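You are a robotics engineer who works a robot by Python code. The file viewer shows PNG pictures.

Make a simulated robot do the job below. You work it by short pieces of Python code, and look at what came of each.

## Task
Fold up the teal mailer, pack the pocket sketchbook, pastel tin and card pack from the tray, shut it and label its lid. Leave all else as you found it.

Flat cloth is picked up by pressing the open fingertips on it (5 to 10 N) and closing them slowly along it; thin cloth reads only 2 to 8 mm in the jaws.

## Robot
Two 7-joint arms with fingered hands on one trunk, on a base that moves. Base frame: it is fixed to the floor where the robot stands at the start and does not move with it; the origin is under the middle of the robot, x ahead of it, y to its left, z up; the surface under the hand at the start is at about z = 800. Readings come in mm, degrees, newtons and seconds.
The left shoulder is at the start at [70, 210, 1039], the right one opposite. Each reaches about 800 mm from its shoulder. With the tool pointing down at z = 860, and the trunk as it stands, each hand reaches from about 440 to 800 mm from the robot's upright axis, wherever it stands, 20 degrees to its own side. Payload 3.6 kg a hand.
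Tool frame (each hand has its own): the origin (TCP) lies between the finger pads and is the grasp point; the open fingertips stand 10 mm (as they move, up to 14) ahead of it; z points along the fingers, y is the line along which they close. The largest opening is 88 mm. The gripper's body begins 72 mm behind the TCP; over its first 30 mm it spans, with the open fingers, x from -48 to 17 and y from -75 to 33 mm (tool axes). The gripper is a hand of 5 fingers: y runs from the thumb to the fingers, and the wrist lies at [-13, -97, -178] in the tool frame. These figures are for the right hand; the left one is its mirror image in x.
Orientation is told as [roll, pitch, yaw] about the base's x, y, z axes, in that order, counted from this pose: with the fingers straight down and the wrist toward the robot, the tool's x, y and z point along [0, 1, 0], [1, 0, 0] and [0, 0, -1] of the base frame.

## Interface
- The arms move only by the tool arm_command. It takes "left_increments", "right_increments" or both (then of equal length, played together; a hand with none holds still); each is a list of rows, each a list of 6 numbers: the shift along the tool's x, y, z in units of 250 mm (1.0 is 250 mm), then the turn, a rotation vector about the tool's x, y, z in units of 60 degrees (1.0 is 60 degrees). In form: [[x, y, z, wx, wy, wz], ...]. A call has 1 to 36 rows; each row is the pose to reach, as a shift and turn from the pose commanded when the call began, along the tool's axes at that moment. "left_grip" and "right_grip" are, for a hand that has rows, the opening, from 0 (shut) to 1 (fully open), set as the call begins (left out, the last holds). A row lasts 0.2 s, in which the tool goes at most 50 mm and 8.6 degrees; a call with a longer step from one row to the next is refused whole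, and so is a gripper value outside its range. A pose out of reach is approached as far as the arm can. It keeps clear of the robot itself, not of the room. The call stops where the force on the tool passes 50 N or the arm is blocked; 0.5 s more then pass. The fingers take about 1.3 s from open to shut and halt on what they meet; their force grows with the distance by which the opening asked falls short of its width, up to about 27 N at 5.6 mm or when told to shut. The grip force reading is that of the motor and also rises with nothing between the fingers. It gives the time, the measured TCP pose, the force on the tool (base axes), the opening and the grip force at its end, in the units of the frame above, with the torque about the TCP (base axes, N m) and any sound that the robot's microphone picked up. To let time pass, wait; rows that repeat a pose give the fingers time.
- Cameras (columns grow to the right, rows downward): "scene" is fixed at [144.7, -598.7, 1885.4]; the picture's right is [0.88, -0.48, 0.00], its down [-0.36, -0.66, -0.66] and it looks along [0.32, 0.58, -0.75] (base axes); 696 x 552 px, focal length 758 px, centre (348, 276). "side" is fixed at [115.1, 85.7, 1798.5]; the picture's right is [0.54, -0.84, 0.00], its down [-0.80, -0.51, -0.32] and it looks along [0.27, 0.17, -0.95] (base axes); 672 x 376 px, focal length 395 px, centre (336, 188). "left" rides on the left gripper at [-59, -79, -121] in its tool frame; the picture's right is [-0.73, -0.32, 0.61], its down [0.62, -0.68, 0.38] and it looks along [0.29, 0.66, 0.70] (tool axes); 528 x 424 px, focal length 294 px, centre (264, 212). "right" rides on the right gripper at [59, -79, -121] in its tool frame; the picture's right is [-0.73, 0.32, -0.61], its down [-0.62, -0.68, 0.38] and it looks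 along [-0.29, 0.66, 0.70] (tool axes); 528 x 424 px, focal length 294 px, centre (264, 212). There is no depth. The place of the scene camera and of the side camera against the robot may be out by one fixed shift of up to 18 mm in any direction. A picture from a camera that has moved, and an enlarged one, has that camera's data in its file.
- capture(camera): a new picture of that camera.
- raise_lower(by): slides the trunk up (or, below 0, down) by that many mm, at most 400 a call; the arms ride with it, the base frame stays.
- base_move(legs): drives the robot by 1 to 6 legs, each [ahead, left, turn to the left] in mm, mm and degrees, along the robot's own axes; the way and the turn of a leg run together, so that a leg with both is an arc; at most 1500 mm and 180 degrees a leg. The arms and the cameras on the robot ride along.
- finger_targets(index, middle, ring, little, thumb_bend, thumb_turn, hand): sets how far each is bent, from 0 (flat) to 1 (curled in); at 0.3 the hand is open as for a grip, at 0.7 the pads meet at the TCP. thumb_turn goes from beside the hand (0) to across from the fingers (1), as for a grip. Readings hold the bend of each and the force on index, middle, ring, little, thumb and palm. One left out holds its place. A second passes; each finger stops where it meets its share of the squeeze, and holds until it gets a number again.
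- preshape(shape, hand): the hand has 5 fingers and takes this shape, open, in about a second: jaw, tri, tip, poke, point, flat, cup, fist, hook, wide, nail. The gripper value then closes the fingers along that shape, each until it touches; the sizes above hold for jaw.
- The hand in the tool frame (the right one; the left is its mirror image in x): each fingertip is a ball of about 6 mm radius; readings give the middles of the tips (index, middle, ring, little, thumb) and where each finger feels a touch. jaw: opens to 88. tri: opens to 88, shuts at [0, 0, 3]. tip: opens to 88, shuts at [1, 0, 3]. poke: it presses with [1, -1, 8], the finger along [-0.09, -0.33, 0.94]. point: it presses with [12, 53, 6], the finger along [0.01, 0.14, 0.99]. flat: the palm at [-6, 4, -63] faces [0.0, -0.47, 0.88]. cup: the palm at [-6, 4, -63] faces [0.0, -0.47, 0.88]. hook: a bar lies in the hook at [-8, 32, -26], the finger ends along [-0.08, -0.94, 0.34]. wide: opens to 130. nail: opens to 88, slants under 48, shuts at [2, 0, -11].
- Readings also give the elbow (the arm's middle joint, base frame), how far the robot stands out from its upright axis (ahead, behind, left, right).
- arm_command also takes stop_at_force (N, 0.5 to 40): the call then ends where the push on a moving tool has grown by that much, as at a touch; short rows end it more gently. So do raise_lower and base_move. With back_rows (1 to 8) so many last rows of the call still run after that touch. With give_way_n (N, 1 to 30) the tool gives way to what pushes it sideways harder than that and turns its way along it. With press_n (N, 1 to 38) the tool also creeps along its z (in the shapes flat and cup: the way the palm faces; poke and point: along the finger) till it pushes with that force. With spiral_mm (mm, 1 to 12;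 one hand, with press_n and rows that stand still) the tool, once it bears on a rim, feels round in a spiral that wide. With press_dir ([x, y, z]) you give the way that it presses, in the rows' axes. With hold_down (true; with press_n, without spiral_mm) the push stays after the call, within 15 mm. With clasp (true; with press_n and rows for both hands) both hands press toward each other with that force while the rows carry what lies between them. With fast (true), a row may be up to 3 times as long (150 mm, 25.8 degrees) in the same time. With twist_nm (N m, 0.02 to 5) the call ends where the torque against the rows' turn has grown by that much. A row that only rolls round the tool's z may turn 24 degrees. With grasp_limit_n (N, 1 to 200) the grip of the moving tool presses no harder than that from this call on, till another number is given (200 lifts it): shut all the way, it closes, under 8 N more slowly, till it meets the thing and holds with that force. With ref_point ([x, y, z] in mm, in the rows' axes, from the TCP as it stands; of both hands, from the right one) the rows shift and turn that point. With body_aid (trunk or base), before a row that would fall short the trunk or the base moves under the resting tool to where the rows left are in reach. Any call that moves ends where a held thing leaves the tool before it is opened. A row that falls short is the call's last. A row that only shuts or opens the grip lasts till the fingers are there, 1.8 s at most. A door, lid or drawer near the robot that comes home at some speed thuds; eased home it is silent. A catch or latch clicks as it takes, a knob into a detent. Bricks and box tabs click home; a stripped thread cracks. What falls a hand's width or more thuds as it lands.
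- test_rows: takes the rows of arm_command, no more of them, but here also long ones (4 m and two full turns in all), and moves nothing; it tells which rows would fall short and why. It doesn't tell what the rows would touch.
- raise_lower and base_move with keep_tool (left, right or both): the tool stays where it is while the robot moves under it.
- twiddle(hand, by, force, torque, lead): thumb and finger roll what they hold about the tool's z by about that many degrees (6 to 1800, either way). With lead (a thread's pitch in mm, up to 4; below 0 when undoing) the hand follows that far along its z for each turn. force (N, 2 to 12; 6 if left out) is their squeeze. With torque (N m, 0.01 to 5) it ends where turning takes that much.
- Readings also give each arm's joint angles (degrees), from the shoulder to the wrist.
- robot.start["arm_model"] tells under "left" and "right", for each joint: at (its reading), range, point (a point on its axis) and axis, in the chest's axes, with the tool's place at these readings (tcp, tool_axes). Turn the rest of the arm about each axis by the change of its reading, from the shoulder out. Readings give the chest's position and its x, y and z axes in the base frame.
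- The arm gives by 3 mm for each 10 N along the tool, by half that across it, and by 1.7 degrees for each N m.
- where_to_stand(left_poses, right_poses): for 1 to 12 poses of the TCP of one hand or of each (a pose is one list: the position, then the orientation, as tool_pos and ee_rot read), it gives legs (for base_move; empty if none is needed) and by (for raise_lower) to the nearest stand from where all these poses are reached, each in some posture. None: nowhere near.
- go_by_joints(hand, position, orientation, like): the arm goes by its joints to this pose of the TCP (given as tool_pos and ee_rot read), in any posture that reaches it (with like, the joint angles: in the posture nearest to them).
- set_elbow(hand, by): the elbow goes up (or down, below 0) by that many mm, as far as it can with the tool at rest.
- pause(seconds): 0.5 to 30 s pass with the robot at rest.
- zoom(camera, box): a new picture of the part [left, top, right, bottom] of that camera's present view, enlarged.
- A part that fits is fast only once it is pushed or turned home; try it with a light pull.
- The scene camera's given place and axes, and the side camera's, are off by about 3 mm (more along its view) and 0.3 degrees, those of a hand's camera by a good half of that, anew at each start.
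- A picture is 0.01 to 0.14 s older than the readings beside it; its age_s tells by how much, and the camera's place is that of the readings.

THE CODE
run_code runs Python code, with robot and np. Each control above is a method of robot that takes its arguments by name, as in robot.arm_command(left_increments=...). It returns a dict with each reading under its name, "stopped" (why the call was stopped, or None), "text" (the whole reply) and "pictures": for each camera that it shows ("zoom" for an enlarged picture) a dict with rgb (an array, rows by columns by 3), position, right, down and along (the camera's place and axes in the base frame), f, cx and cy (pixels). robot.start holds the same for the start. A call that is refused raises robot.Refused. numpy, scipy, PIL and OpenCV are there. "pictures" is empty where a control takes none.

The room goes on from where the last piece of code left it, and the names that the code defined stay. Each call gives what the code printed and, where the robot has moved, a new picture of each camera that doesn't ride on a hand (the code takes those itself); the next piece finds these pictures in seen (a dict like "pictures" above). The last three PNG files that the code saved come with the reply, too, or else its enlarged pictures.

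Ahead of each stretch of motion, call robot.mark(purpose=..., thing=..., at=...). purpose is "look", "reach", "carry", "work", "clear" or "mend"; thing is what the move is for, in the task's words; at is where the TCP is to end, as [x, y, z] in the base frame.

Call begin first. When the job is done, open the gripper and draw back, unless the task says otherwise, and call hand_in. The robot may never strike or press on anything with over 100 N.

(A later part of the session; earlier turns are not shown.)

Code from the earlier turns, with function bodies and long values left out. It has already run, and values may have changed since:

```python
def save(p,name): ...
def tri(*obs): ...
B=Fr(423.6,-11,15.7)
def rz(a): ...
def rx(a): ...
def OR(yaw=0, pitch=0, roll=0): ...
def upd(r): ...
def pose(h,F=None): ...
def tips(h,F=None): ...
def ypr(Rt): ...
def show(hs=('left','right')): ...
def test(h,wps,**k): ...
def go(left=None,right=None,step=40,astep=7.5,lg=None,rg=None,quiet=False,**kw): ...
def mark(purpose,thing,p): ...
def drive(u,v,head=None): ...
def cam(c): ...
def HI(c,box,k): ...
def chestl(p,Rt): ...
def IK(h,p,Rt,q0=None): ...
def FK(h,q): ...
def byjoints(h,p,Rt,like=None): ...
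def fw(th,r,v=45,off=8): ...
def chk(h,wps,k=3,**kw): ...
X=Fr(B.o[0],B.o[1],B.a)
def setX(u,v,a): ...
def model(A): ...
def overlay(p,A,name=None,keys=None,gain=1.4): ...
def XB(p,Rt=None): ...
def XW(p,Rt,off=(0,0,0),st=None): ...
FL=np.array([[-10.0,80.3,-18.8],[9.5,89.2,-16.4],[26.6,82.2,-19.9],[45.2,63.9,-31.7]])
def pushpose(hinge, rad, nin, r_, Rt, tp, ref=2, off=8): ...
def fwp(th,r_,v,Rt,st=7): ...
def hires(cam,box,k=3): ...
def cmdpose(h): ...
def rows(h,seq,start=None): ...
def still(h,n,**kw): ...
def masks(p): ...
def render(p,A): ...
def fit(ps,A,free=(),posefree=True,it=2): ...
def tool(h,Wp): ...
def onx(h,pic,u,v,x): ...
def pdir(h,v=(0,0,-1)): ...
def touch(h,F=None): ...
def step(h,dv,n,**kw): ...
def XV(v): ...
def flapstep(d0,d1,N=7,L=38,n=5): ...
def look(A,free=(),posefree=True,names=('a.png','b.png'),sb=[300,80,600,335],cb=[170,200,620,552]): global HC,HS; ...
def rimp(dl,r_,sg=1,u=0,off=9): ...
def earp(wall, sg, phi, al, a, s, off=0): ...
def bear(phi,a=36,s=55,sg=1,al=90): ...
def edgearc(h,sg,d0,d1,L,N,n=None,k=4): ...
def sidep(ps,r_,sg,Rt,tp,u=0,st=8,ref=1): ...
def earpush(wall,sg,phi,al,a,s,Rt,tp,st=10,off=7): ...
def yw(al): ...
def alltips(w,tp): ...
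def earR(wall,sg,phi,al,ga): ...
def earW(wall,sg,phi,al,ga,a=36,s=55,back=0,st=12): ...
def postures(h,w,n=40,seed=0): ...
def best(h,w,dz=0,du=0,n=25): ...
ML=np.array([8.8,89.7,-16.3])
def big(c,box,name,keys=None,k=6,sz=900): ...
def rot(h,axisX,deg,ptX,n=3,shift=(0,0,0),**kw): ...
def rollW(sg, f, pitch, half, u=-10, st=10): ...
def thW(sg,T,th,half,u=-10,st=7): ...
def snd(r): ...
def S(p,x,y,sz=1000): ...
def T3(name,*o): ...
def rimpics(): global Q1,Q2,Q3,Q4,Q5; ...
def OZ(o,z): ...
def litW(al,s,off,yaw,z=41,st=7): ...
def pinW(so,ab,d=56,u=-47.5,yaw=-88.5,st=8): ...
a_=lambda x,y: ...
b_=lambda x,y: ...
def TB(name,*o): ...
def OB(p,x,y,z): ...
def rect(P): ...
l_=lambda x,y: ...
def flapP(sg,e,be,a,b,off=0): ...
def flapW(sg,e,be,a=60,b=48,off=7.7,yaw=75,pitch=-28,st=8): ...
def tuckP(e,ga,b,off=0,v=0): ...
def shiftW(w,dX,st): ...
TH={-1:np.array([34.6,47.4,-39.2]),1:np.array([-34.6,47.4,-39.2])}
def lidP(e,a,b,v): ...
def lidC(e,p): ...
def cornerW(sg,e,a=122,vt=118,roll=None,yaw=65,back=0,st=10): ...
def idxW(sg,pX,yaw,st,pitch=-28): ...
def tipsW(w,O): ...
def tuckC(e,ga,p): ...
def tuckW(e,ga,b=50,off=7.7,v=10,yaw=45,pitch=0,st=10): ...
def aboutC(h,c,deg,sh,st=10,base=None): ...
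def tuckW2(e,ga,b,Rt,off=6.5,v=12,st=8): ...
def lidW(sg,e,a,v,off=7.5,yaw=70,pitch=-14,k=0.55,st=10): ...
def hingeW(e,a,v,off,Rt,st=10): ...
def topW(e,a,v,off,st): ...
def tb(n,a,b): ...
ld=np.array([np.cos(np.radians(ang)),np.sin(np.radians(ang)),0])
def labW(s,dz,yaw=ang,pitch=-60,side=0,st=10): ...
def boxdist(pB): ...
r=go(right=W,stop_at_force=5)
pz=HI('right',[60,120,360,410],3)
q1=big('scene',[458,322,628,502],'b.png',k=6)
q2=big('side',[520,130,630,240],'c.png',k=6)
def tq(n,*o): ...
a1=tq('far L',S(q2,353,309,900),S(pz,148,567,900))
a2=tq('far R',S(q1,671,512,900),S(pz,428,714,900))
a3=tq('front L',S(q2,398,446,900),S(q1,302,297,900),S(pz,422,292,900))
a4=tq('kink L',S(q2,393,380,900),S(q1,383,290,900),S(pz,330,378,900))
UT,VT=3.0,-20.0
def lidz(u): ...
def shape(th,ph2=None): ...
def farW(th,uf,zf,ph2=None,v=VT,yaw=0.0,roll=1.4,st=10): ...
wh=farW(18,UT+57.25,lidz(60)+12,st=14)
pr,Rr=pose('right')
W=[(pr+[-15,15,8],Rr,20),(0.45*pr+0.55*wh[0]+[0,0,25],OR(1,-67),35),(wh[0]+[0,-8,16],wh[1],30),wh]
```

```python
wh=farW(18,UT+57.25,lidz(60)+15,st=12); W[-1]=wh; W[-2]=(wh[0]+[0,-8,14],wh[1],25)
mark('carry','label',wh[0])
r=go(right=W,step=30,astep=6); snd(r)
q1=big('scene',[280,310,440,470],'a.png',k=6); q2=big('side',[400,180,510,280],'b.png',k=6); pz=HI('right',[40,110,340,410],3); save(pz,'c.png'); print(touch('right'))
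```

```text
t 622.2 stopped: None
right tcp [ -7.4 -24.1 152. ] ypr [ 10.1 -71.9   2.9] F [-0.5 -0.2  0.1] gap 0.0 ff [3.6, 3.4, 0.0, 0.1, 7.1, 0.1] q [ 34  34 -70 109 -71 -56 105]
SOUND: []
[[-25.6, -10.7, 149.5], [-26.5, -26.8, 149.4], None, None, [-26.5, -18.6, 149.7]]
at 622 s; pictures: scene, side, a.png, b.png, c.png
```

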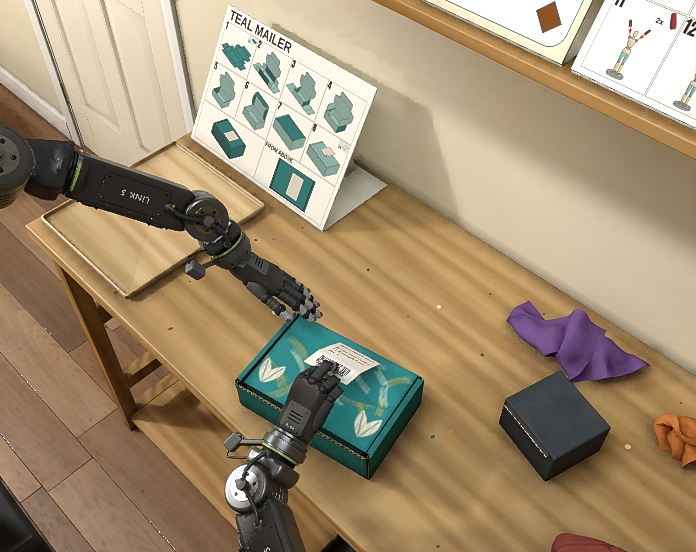

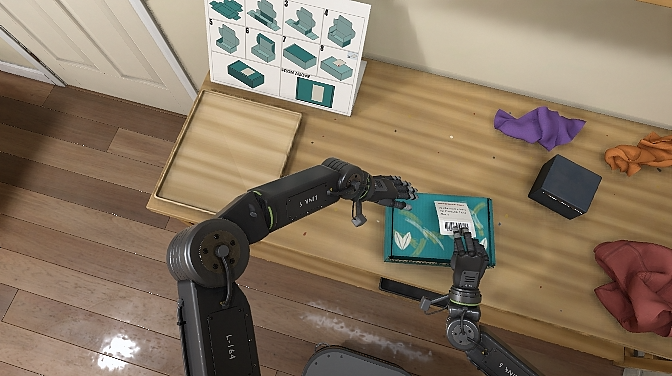

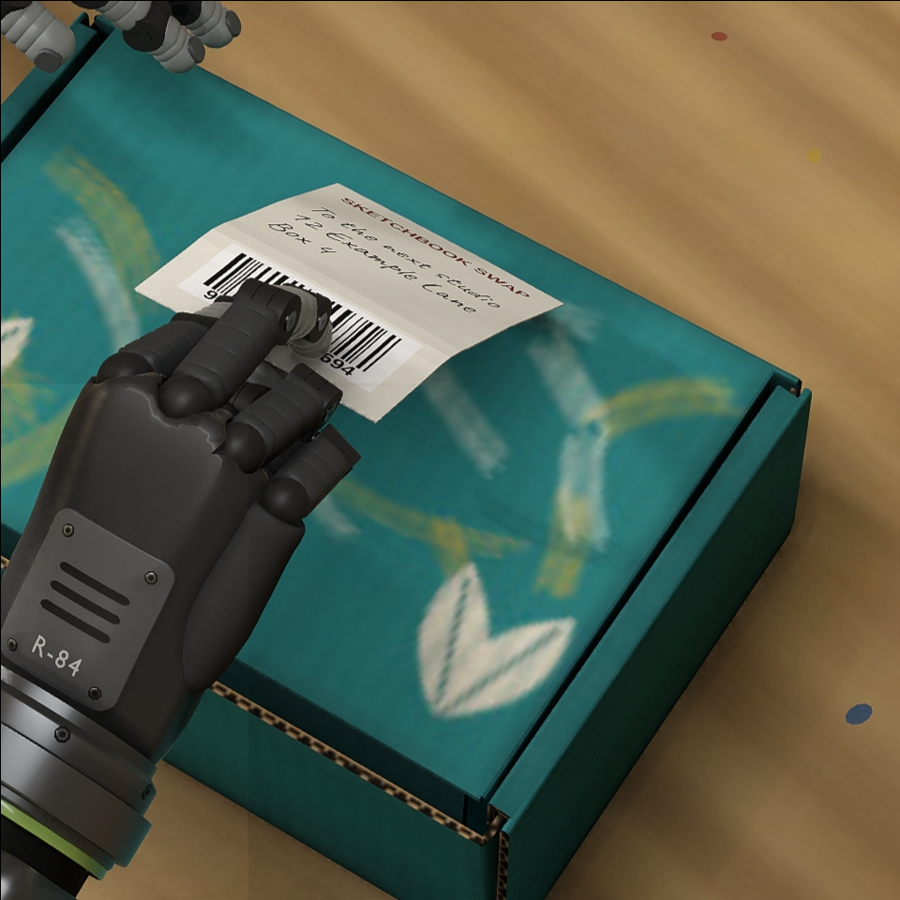

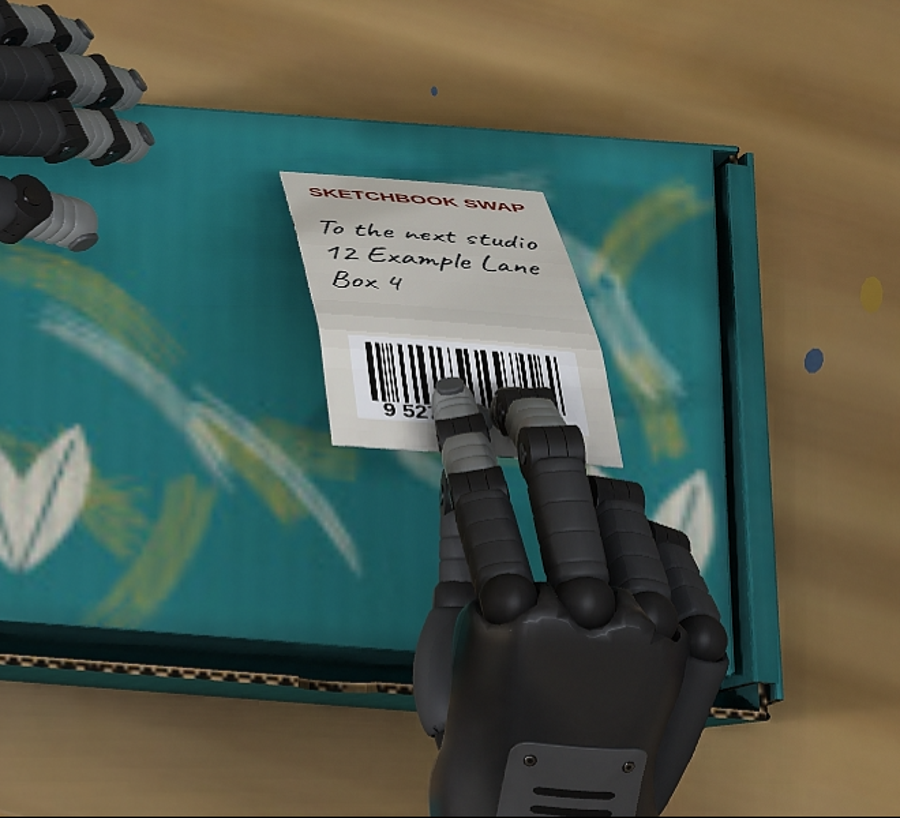

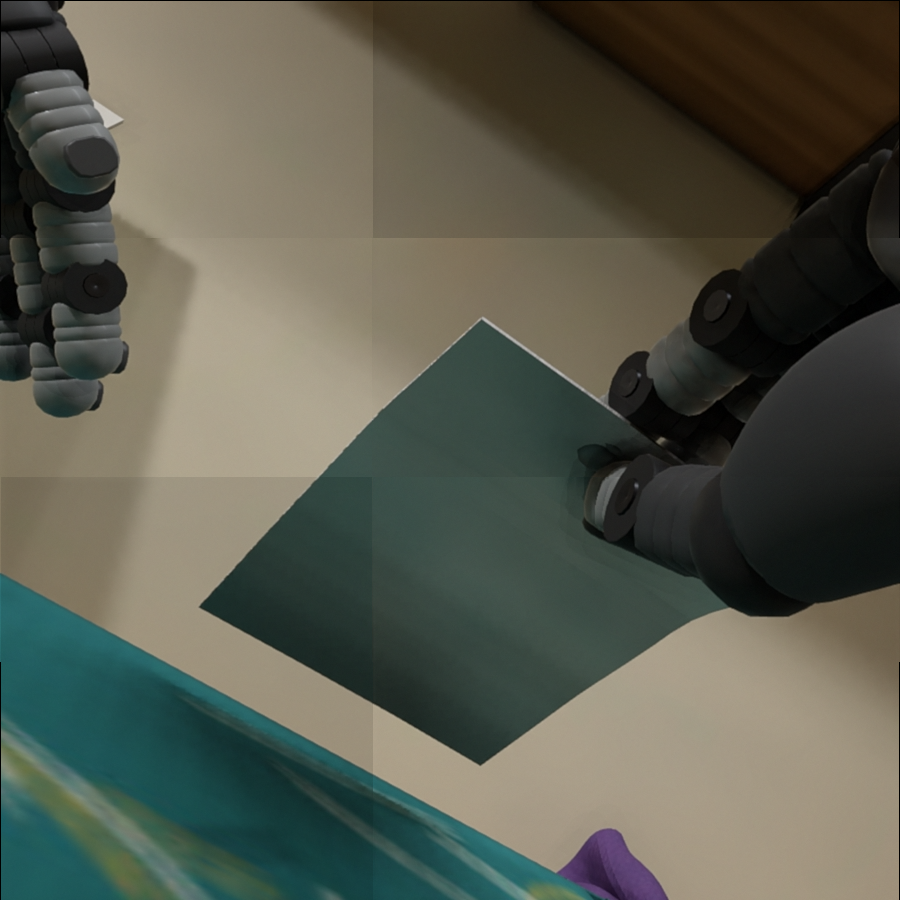

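```python
fl=T3('far L',S(q1,337,183,900),S(q2,279,171,900),S(pz,199,607,900))
fr_=T3('far R',S(q1,565,304,900),S(q2,543,193,900),S(pz,481,765,900))
T3('far L 2',S(q1,337,183,900),S(q2,279,171,900)); T3('far R 2',S(q1,565,304,900),S(q2,543,193,900))
nl=T3('near L',S(q1,135,289,900),S(q2,332,445,900),S(pz,483,318,900))
nr=T3('near R',S(q1,377,422,900),S(q2,623,467,900))
kl=T3('kink L',S(q1,222,224,900),S(q2,319,327,900),S(pz,380,410,900))
kr=T3('kink R',S(q1,453,356,900),S(q2,599,343,900),S(pz,693,620,900))
T3('lid BR',S(q1,773,373,900),S(q2,713,146,900)); T3('lid FR',S(q1,482,799,900),S(q2,730,677,900))
print('lid back edge',OZ(S(q2,150,106,900),77),OZ(S(q2,700,143,900),77),OZ(S(q1,230,80,900),77),OZ(S(q1,770,372,900),77))
for a,b in ((nl,kl),(kl,fl),(nr,kr),(kr,fr_)): d=b-a; print(np.linalg.norm(d).round(1),np.degrees(np.arctan2(d[2],np.hypot(d[0],d[1]))).round(1),np.degrees(np.arctan2(d[1],d[0])).round(1))
print(pose('right',X)[0].round(1))
```

```text
far L [58.2 18.7 91.8] [0.6 1.  0.8]
far R [ 57.1 -57.8  92.4] [0.5 0.6 0.4]
far L 2 [59.  19.2 89.9] [0.4 0.4]
far R 2 [ 57.7 -57.7  90.8] [0. 0.]
near L [-37.   19.9 153.6] [0.5 1.1 0.8]
near R [-36.9 -56.2 152.5] [0.1 0.1]
kink L [  0.1  19.1 139.1] [1.1 1.3 0.5]
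kink R [ -1.  -56.9 139.8] [0.9 1.7 1.2]
lid BR [  80.5 -113.9   74.3] [0.9 0.9]
lid FR [ -75.5 -113.2   69. ] [0.7 0.7]
lid back edge [81.2 54.4 77. ] [  81.1 -109.5   77. ] [80.6 71.8 77. ] [  77.6 -113.5   77. ]
39.8 -21.3 -1.2
74.9 -39.2 -0.4
38.1 -19.5 -1.1
74.9 -39.2 -0.9
[-27.8 -19.6 152. ]
at 622 s; pictures: none, as the robot has not moved
```

```python
uf=60.5; zf=75.3
W=[farW(18,uf,zf+1,yaw=0.7,v=-20.3,st=5)]+[farW(th,uf,zf,ph2=np.radians(p2),yaw=0.7,v=-20.3,st=5) for th,p2 in ((18,34),(19,27),(21,20),(24,13),(28,7),(30,4.5))]
for w in W: print(X.l(B.w(w[0])).round(1))
mark('carry','label',W[-1][0])
r=go(right=W,stop_at_force=3); snd(r)
q1=big('scene',[280,310,440,470],'a.png',k=6); q2=big('side',[400,180,510,280],'b.png',k=6); pz=HI('right',[40,110,340,410],3); save(pz,'c.png'); print(touch('right'))
```

```text
[-26.6 -19.6 137.2]
[-30.5 -19.6 130.9]
[-35.  -19.6 123.3]
[-38.3 -19.7 115.6]
[-40.3 -19.7 107.9]
[-40.5 -19.7 101.7]
[-40.3 -19.7  99.2]
t 625.6 stopped: None
right tcp [-18.7 -26.2  99.3] ypr [ 11.  -60.1   3.1] F [-0.4 -0.7 -0.4] gap 0.0 ff [3.5, 3.3, 0.0, 0.0, 7.5, 0.0] q [ 32  36 -71 110 -59 -55 100]
SOUND: []
[[-38.0, -10.6, 96.3], [-38.4, -26.1, 96.7], None, None, [-37.8, -17.6, 96.5]]
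at 626 s; pictures: scene, side, a.png, b.png, c.png
```

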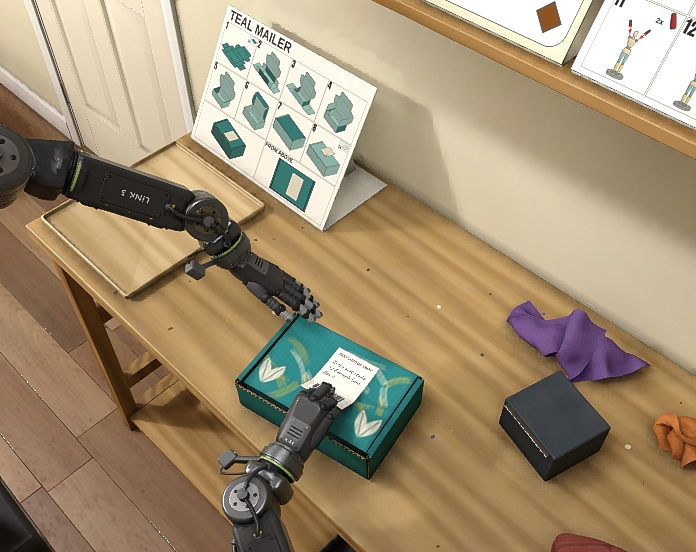

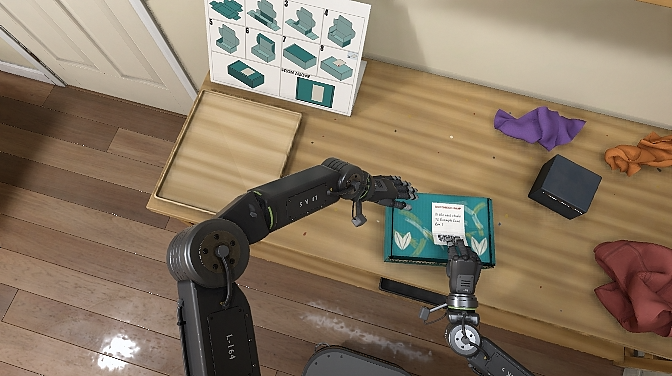

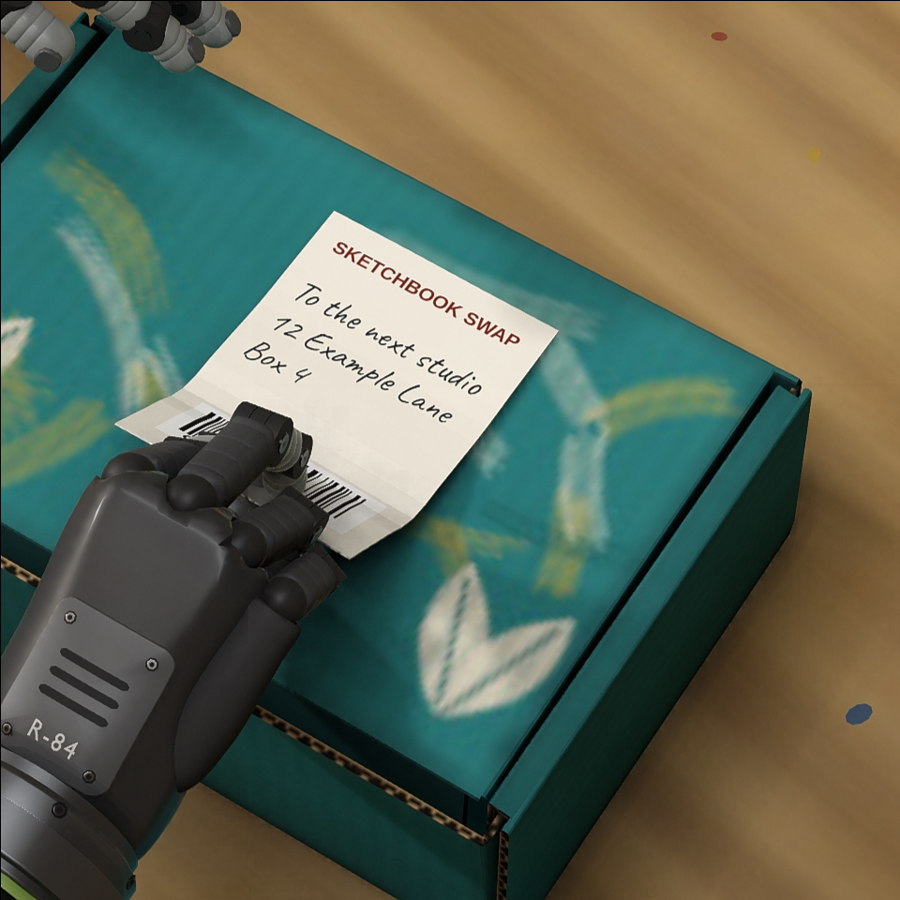

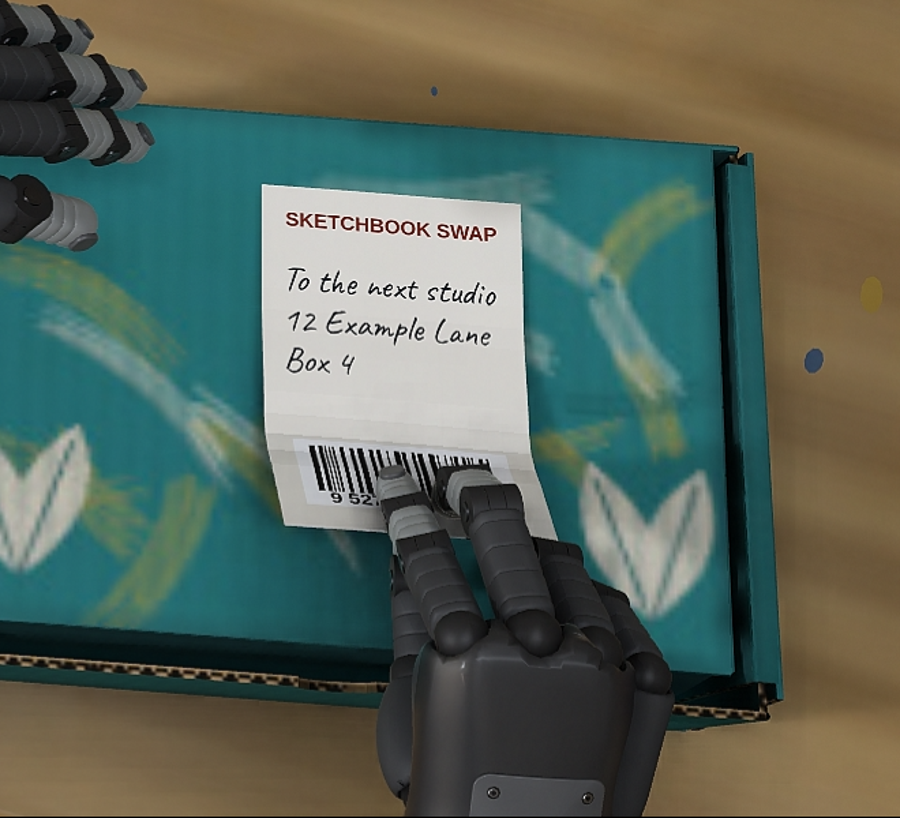

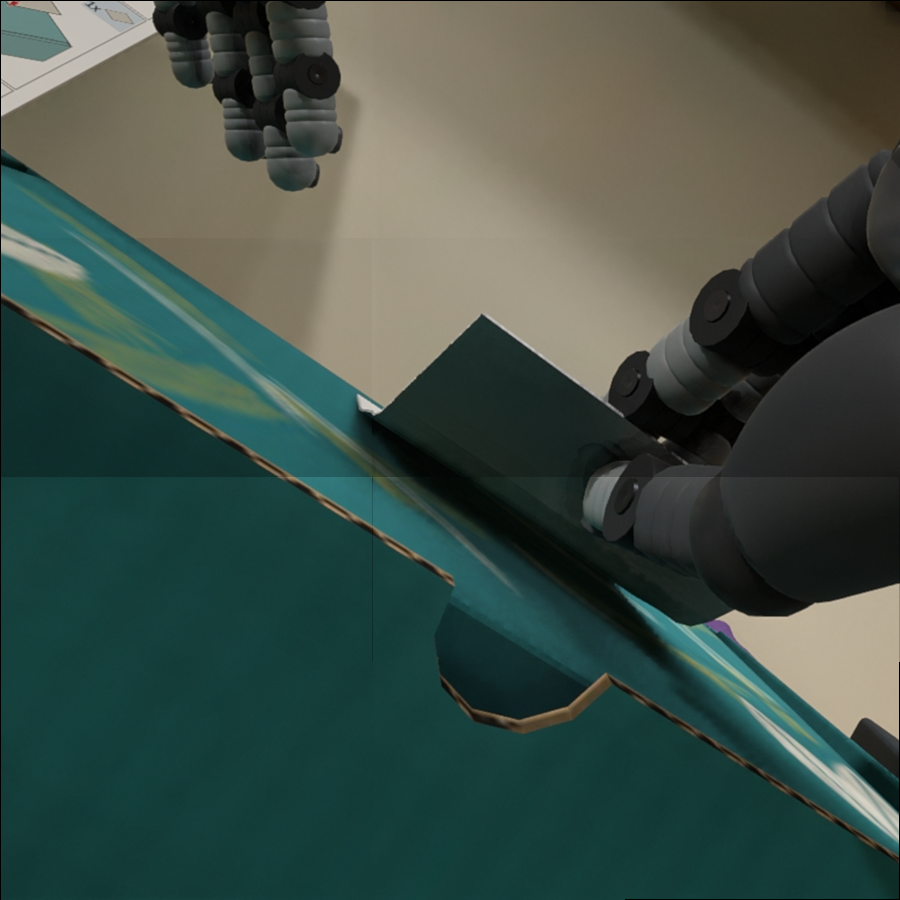

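```python
fl=T3('far L',S(q1,334,211,900),S(q2,261,184,900)); fr_=T3('far R',S(q1,558,330,900),S(q2,520,204,900))
kl=T3('kink L',S(q1,183,388,900),S(q2,266,432,900)); kr=T3('kink R',S(q1,413,520,900),S(q2,530,450,900)); nl=T3('near L',S(q1,115,424,900),S(q2,284,526,900))
Rl2=OR(-83,-12)
def presW(u,v,dz,st): return XW(np.array([u,v,lidz(u)-1+5+dz]),Rl2,ML,st=st)
wl=[presW(44,5,26,25),presW(35,-27,12,20),presW(35,-27,2,6)]
print(tipsW(wl[-1],np.vstack([FL,TH[1],[-59,-79,-121]])).round()); chk('left',wl,k=2); test('left',wl)
```

```text
far L [59.7 20.9 74.1] [0.4 0.4]
far R [ 58.6 -55.7  75.4] [0.2 0.2]
kink L [-16.9  21.2  79. ] [0.3 0.3]
kink R [-16.6 -55.3  77. ] [0.6 0.6]
near L [-48.2  21.3 101. ] [0. 0.]
[[ 15. -20.  82.]
 [ 36. -26.  82.]
 [ 52. -17.  84.]
 [ 68.   6.  91.]
 [-14.  14.  95.]
 [-55. 150. 149.]]
[  8. 134.  97.] [ 103.   34. -129.   82.  -38.   31.  142.] 0.0
[ 16. 106.  80.] [  94.   35. -118.   81.  -41.   28.  128.] 0.0
[20. 76. 64.] [  87.   33. -113.   78.  -42.   27.  122.] 0.0
[19. 59. 52.] [  86.   30. -112.   77.  -44.   25.  123.] 0.0
left 8 every row is in reach
left fingertips at the last pose, as now bent (base frame): [[462.0, -15.0, 885.0], [481.0, -11.0, 883.0], [492.0, 6.0, 884.0], [497.0, 32.0, 891.0], [421.0, 1.0, 897.0]]
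at 626 s; pictures: scene, side
```

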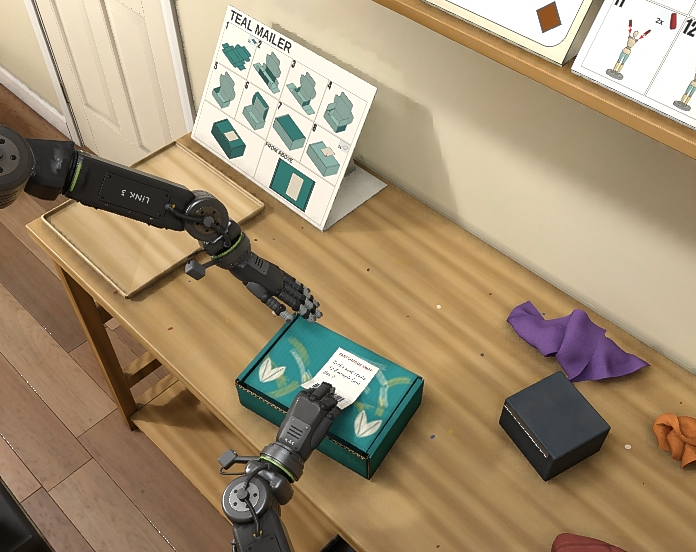

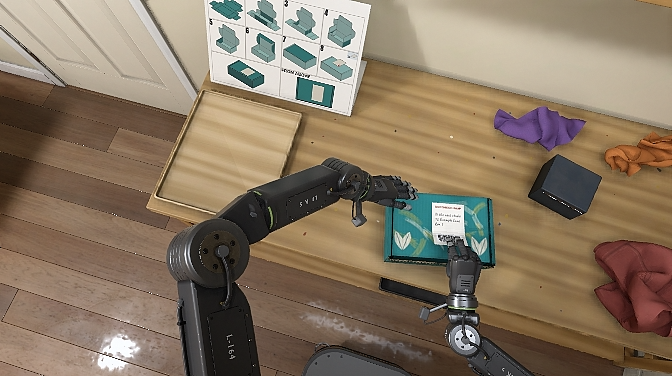

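```python
pr,Rr=pose('right')
mark('work','label',wl[-1][0])
r=go(left=wl,right=[(pr+XV([-1.3,-2.3,-1.5]),Rr,1.5)])
r=still('left',7,press_n=9,press_dir=pdir('left'),hold_down=True); snd(r); print(touch('left'),touch('right')); show(('right',))
q1=big('scene',[280,310,440,470],'a.png',k=6); q2=big('side',[400,180,510,280],'b.png',k=6)
```

```text
t 627.7 stopped: None
left tcp [20.1 59.  47.2] ypr [-70.  -12.1   0. ] F [-0.   0.2 -0.1] gap 0.0 ff [0.1, 0.0, 0.0, 0.0, 0.0, 0.0] q [  89   29 -118   77  -35   23  117]
right tcp [-19.  -29.4  96. ] ypr [ 11.  -60.1   3.1] F [ 0.1  1.9 -0.1] gap 0.0 ff [3.5, 3.4, 0.0, 0.0, 7.0, 0.0] q [ 32  36 -71 110 -60 -55 100]
t 629.8 stopped: None
left tcp [19.4 59.2 39.9] ypr [-70.3 -13.3   0.2] F [-0.4 -0.4  7.2] gap 0.0 ff [2.3, 2.9, 2.6, 0.1, 0.1, 0.0] q [  86   29 -116   76  -35   22  115]
SOUND: []
[[16.1, -18.7, 75.6], [35.6, -26.7, 75.2], [53.2, -16.0, 75.8], None, None] [[-39.1, -14.7, 93.3], [-41.3, -28.9, 93.7], None, None, [-39.8, -21.5, 92.4]]
t 629.8 stopped: None
right tcp [-19.2 -29.3  96.2] ypr [ 10.9 -60.1   3.2] F [ 0.5  0.9 -1.1] gap 0.0 ff [3.2, 3.9, 0.0, 0.0, 7.0, 0.1] q [ 32  36 -71 110 -60 -55 100]
at 630 s; pictures: scene, side, a.png, b.png
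```

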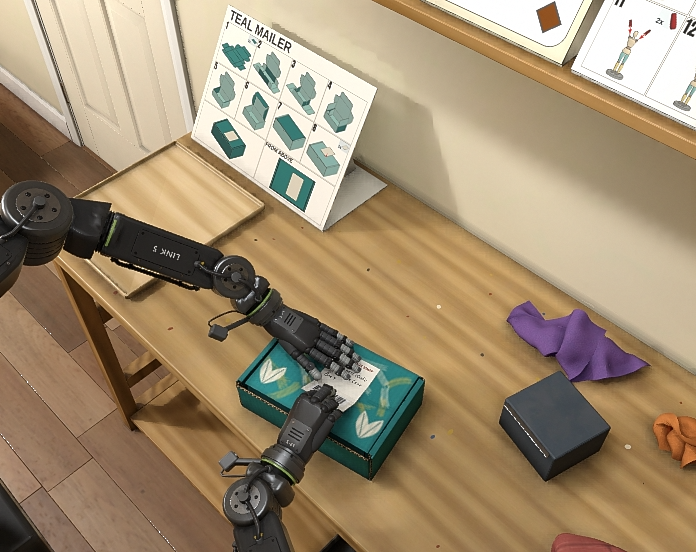

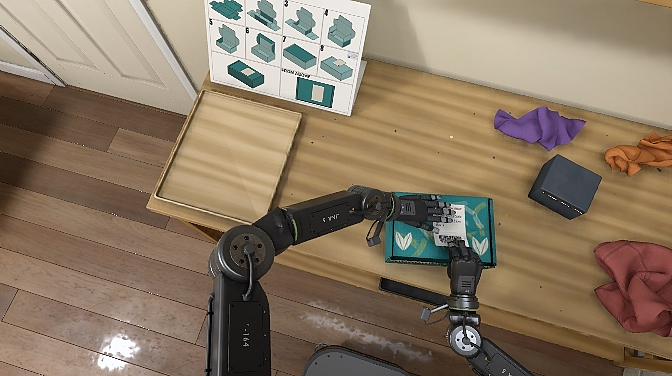

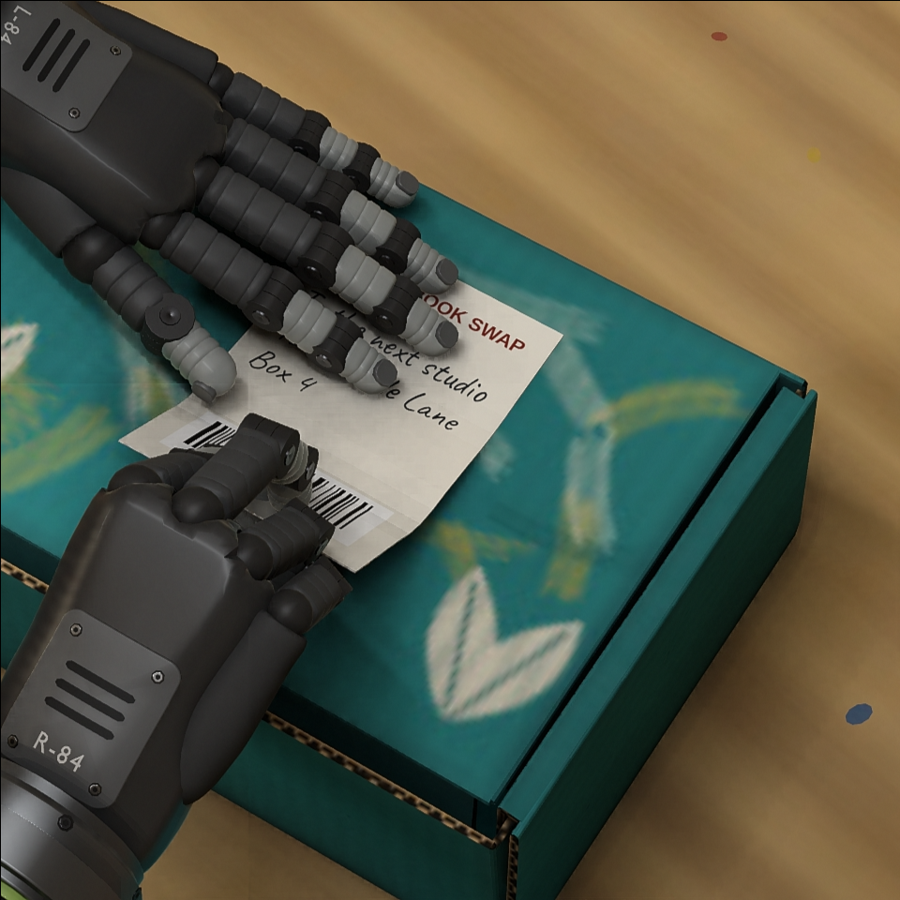

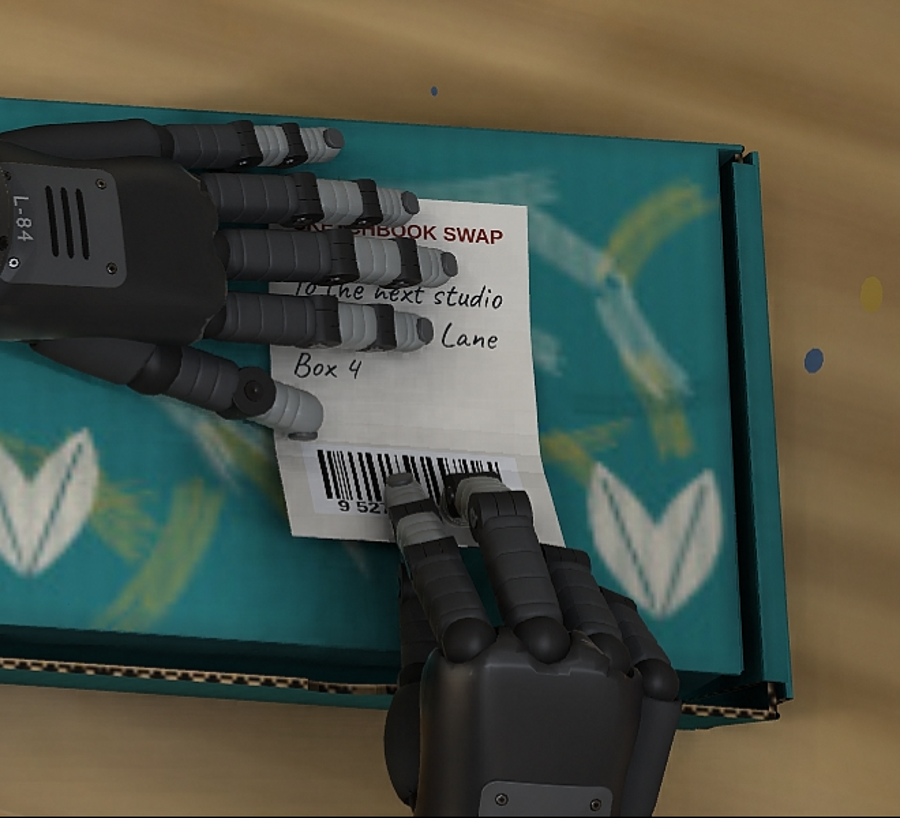

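```python
pr,Rr=pose('right')
W=[(pr+XV(d),Rr,s) for d,s in (([0,0,4],4),([-4,0,7],5),([-16,0,8],6),([-34,0,10],10),([-70,-15,30],25))]
mark('clear','label',W[-1][0])
r=go(right=W,rg=0.18); snd(r); show(('left',)); print(touch('left'),touch('right'))
q1=big('scene',[280,310,440,470],'a.png',k=6); q2=big('side',[400,180,510,280],'b.png',k=6); pz=HI('right',[40,110,340,410],3); save(pz,'c.png')
```

```text
t 633.2 stopped: None
right tcp [-83.8 -59.5 126.3] ypr [ 10.9 -60.1   3.2] F [-0.2 -0.   0.1] gap 17.6 ff [0.0, 0.0, 0.1, 0.0, 0.0, 0.0] q [ 27  46 -71 127 -59 -60  96]
SOUND: []
t 633.2 stopped: None
left tcp [17.4 58.  41.2] ypr [-70.6 -13.4   0.6] F [-2.8  0.4  8.3] gap 80.7 ff [0.0, 5.4, 3.6, 0.0, 0.1, 0.0] q [  86   30 -116   76  -35   23  114]
[None, [32.8, -26.2, 75.0], [50.6, -16.5, 74.5], None, None] []
at 633 s; pictures: scene, side, a.png, b.png, c.png
```

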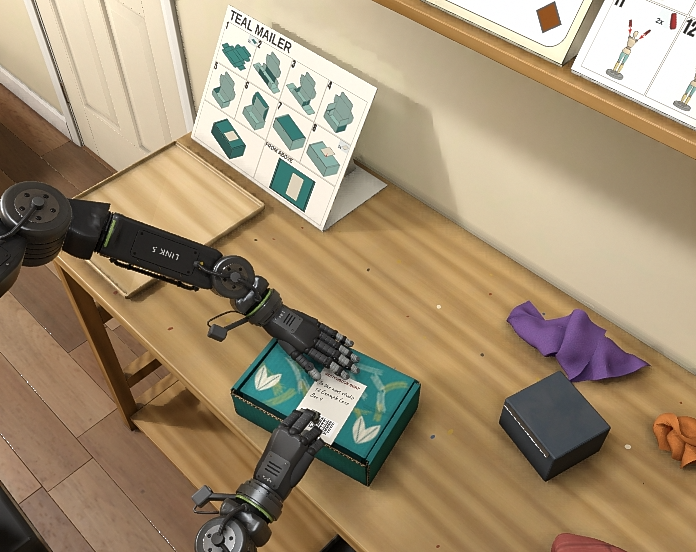

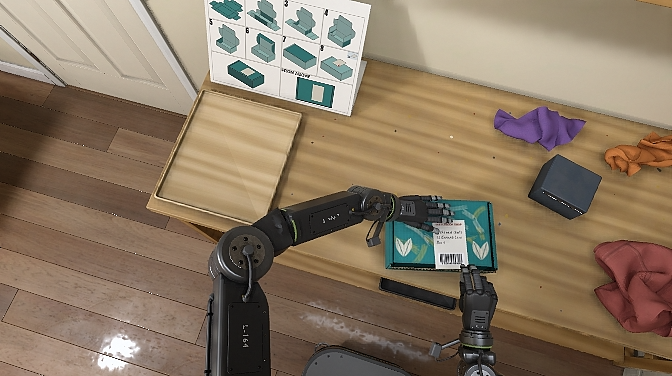

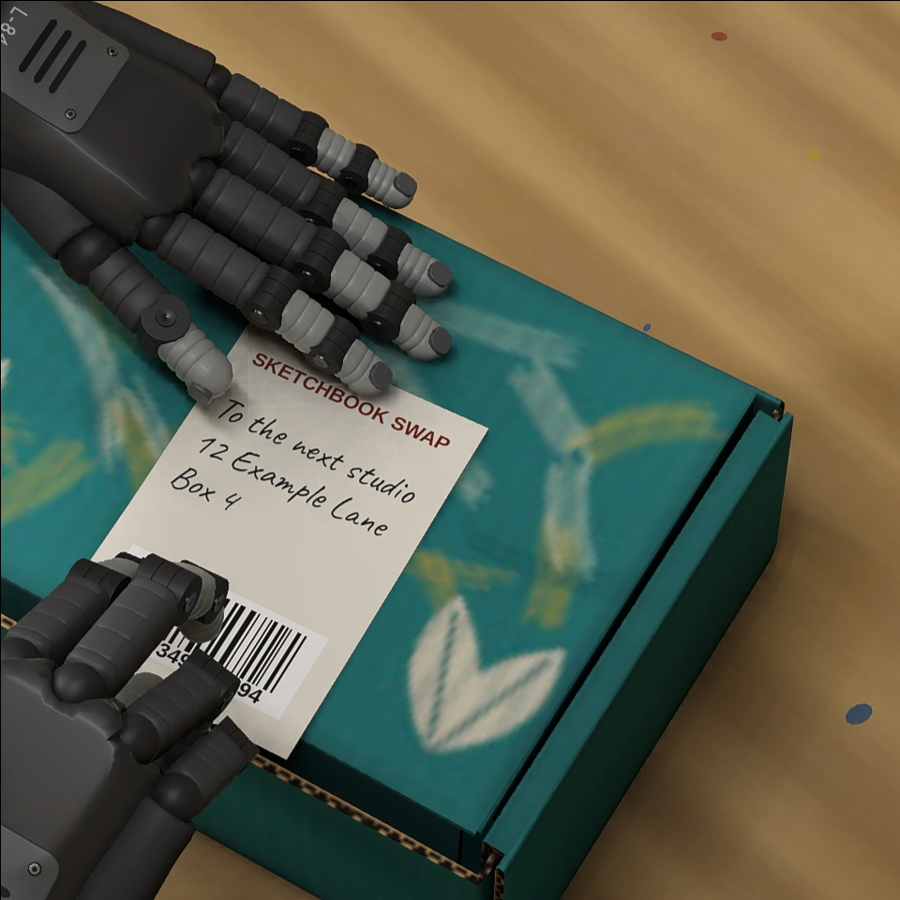

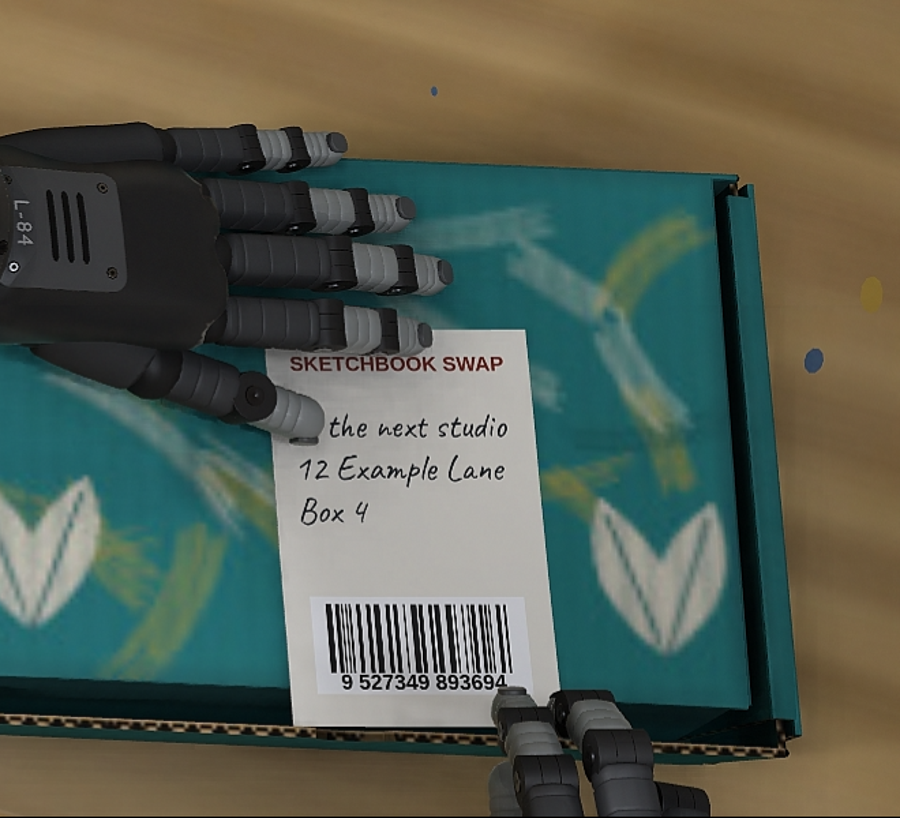

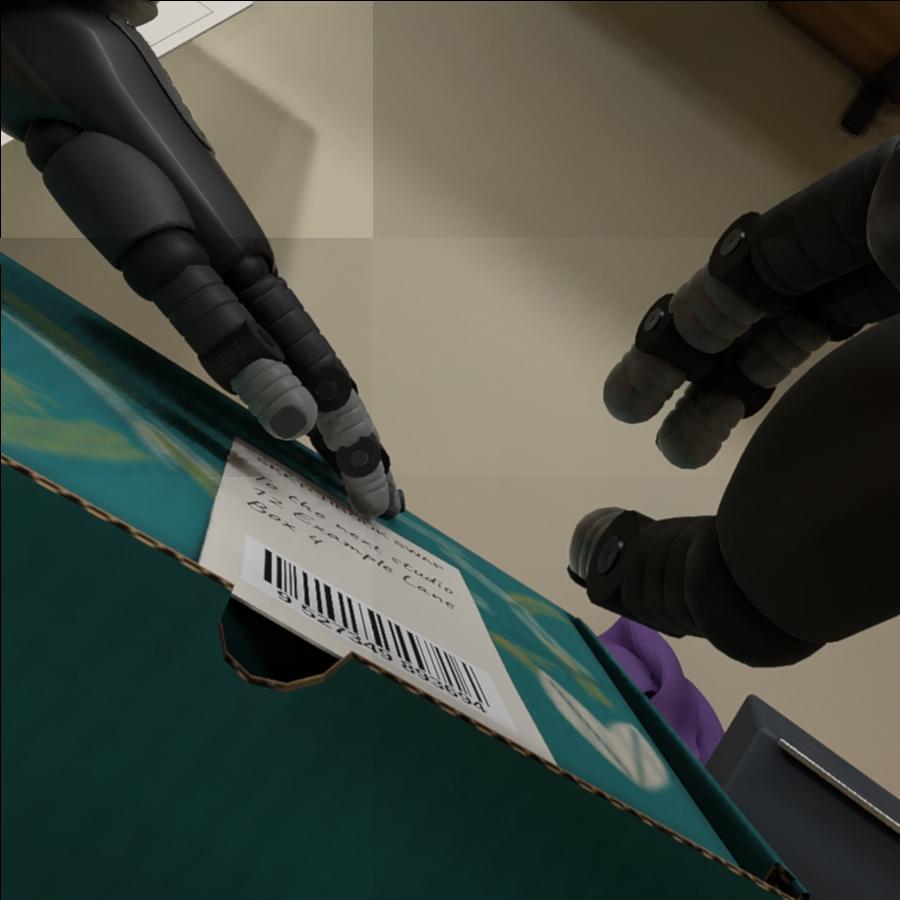

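```python
print(r['text'][:1500])
a=T3('lid BR',S(q1,754,398,900),S(q2,711,177,900)); b=T3('lid FR',S(q1,477,833,900),S(q2,749,709,900))
pw=big('side',[375,185,515,285],'a.png',k=6); pw2=big('scene',[222,330,442,500],'b.png',k=5)
```

```text
clock: 633.2
left_tool_pos: [424.9, 50.6, 841.2]
left_ee_rot: [0.6, -13.4, -54.9]
left_wrist_force: [-2.8, -0.4, 8.3]
left_still pressing with: 9
left_wrist_torque: [-0.43, -0.63, -0.19]
left_finger_gap: 80.7
left_finger_force: 0.0
left_shape: flat
left_bend: [0.01, 0.0, 0.0, 0.0, 0.32, 0.0]
left_finger forces: [0.0, 5.4, 3.6, 0.0, 0.1, 0.0]
left_fingertips: [[-9.7, 80.7, -21.1], [8.7, 88.8, -16.2], [28.0, 80.7, -19.1], [46.0, 65.4, -30.7], [-33.7, 48.1, -39.6]]
left_touch: [-, [8.9, 88.2, -13.6], [27.7, 80.8, -14.7], -, -]
left_joint angles: [86.0, 29.6, -115.5, 76.5, -34.7, 22.6, 114.2]
left_elbow: [119.0, 277.5, 1126.9]
right_tool_pos: [359.2, -89.9, 926.3]
right_ee_rot: [3.2, -60.1, 26.6]
right_wrist_force: [-0.2, -0.1, 0.1]
right_wrist_torque: [0.01, 0.0, 0.01]
right_finger_gap: 17.6
right_finger_force: 0.0
right_shape: tri
right_bend: [0.62, 0.63, 0.95, 0.96, 0.61, 1.0]
right_finger forces: [0.0, 0.0, 0.1, 0.0, 0.0, 0.0]
right_fingertips: [[7.3, 14.2, 4.2], [-7.5, 14.0, 3.5], [-20.9, -5.7, -47.4], [-31.2, -7.1, -52.7], [0.2, -15.6, 1.8]]
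right_joint angles: [26.7, 46.2, -71.2, 126.9, -59.1, -60.1, 95.8]
right_elbow: [164.2, -490.5, 956.3]
right joints allow a turn about the tool's z of: [80.0, -130.0]
trunk travel left (down, up): [-693.0, 247.0]
robot x, y, heading: [-123.9, -141.6, 15.9]
stands out: [651.0, 267.0, 416.0, 482.0]
chest position: [-122.3, -143.2, 1157.2]
chest axes: [[0.9624, 0.2715, -0.0009], [-0.2715, 0.9624, 0.0002], [0.0009, 0.0001, 1.0]]
lid BR [  71.1 -113.2   73.1] [1. 1.]
lid FR [ -84.7 -117.6   69.9] [0.4 0.4]
at 633 s; pictures: a.png, b.png
```

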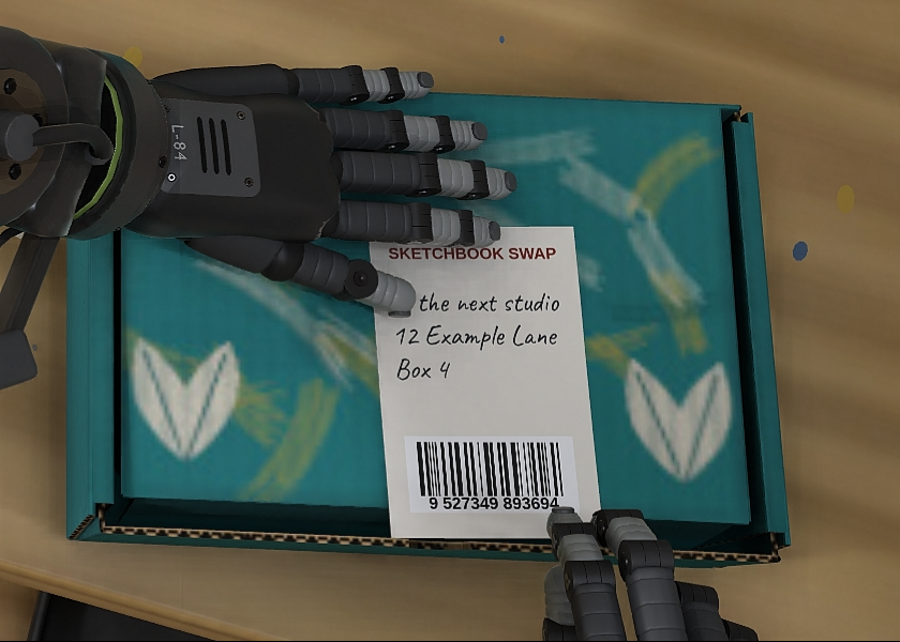

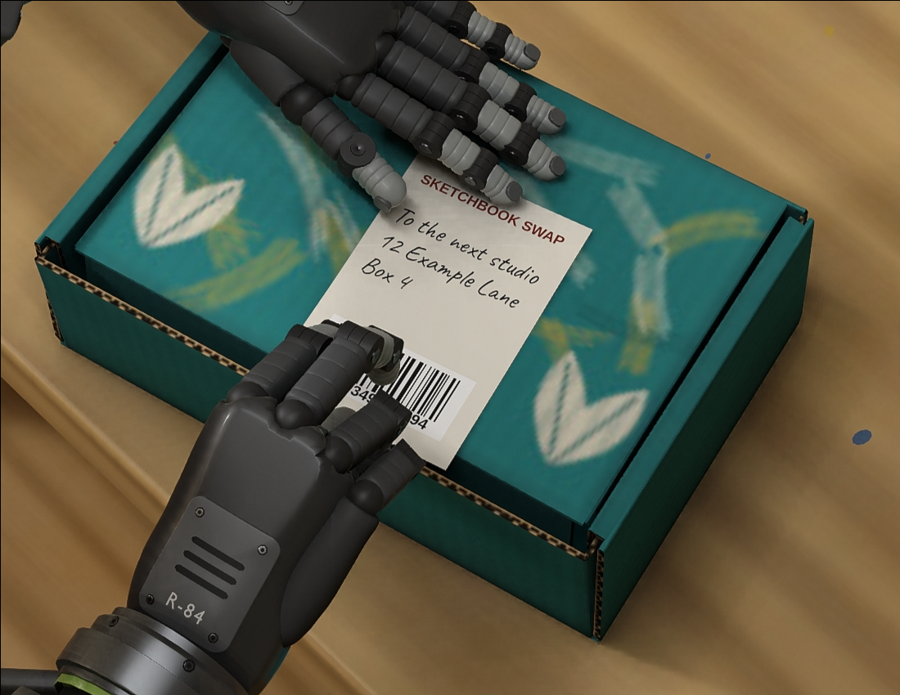

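```python
def refit(obs):
    # obs: list of (X-frame nominal xy, measured X-frame xy)
    N=np.array([o[0] for o in obs],float); M=np.array([o[1][:2] for o in obs],float)
    n0,m0=N.mean(0),M.mean(0); a=np.arctan2(np.sum((N-n0)[:,0]*(M-m0)[:,1]-(N-n0)[:,1]*(M-m0)[:,0]),np.sum((N-n0)*(M-m0)))
    R=np.array([[np.cos(a),-np.sin(a)],[np.sin(a),np.cos(a)]]); t=m0-R@n0
    c=B.l(X.w([t[0],t[1],0])); setX(c[0],c[1],X.uva[2]+np.degrees(a)); print('X',np.round(X.uva,1),'res',np.round(N@R.T+t-M,1).tolist())
BR=T3('lid BR',S(pw2,780,202,900),S(pw,720,106,900)); FRl=T3('lid FR',S(pw2,583,526,900),S(pw,749,523,900)); FLl=T3('lid FL',S(pw2,74,251,900),S(pw,120,497,900))
refit([((80.5,-113.6),BR),((-75.3,-113.6),FRl),((-75.3,113.6),FLl)])
lfr=T3('label far R',S(pw2,592,229,900),S(pw,574,227,900)); lnr=T3('label near R',S(pw2,446,469,900),S(pw,603,541,900))
print('near L',OZ(S(pw,391,537,900),74),'left edge',OZ(S(pw,370,242,900),74),'right edge',OZ(S(pw,598,505,900),73))
T3('wall FL',S(pw2,38,258,900),S(pw,103,529,900)); T3('wall FR',S(pw2,590,557,900),S(pw,776,557,900))
print(tips('left',X).round(1))
pz=HI('right',[90,240,250,380],6); save(pz,'c.png')
```

```text
lid BR [  69.5 -111.5   78. ] [1.3 1.3]
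lid FR [ -84.4 -117.6   68.9] [0.2 0.2]
lid FL [-90.6 109.4  65.3] [0.3 0.3]
X [ 3.1 -3.  14.4] res [[1.3, -1.1], [-0.5, 0.5], [-0.8, 0.6]]
label far R [ 31.4 -55.7  75.5] [0.1 0.1]
label near R [-83.1 -60.5  71.5] [0.6 0.6]
near L [-85.8  16.7  74. ] left edge [23.  20.2 74. ] right edge [-71.1 -58.7  73. ]
wall FL [-87.1 119.9  71.5] [0.2 0.2]
wall FR [ -86.  -122.5   71. ] [0.8 0.8]
[[ 25.6 -18.8  80.3]
 [ 44.7 -26.1  77.6]
 [ 63.2 -15.8  78.8]
 [ 79.5   3.3  86.7]
 [ -1.7  14.9  90.5]]
at 633 s; pictures: c.png
```

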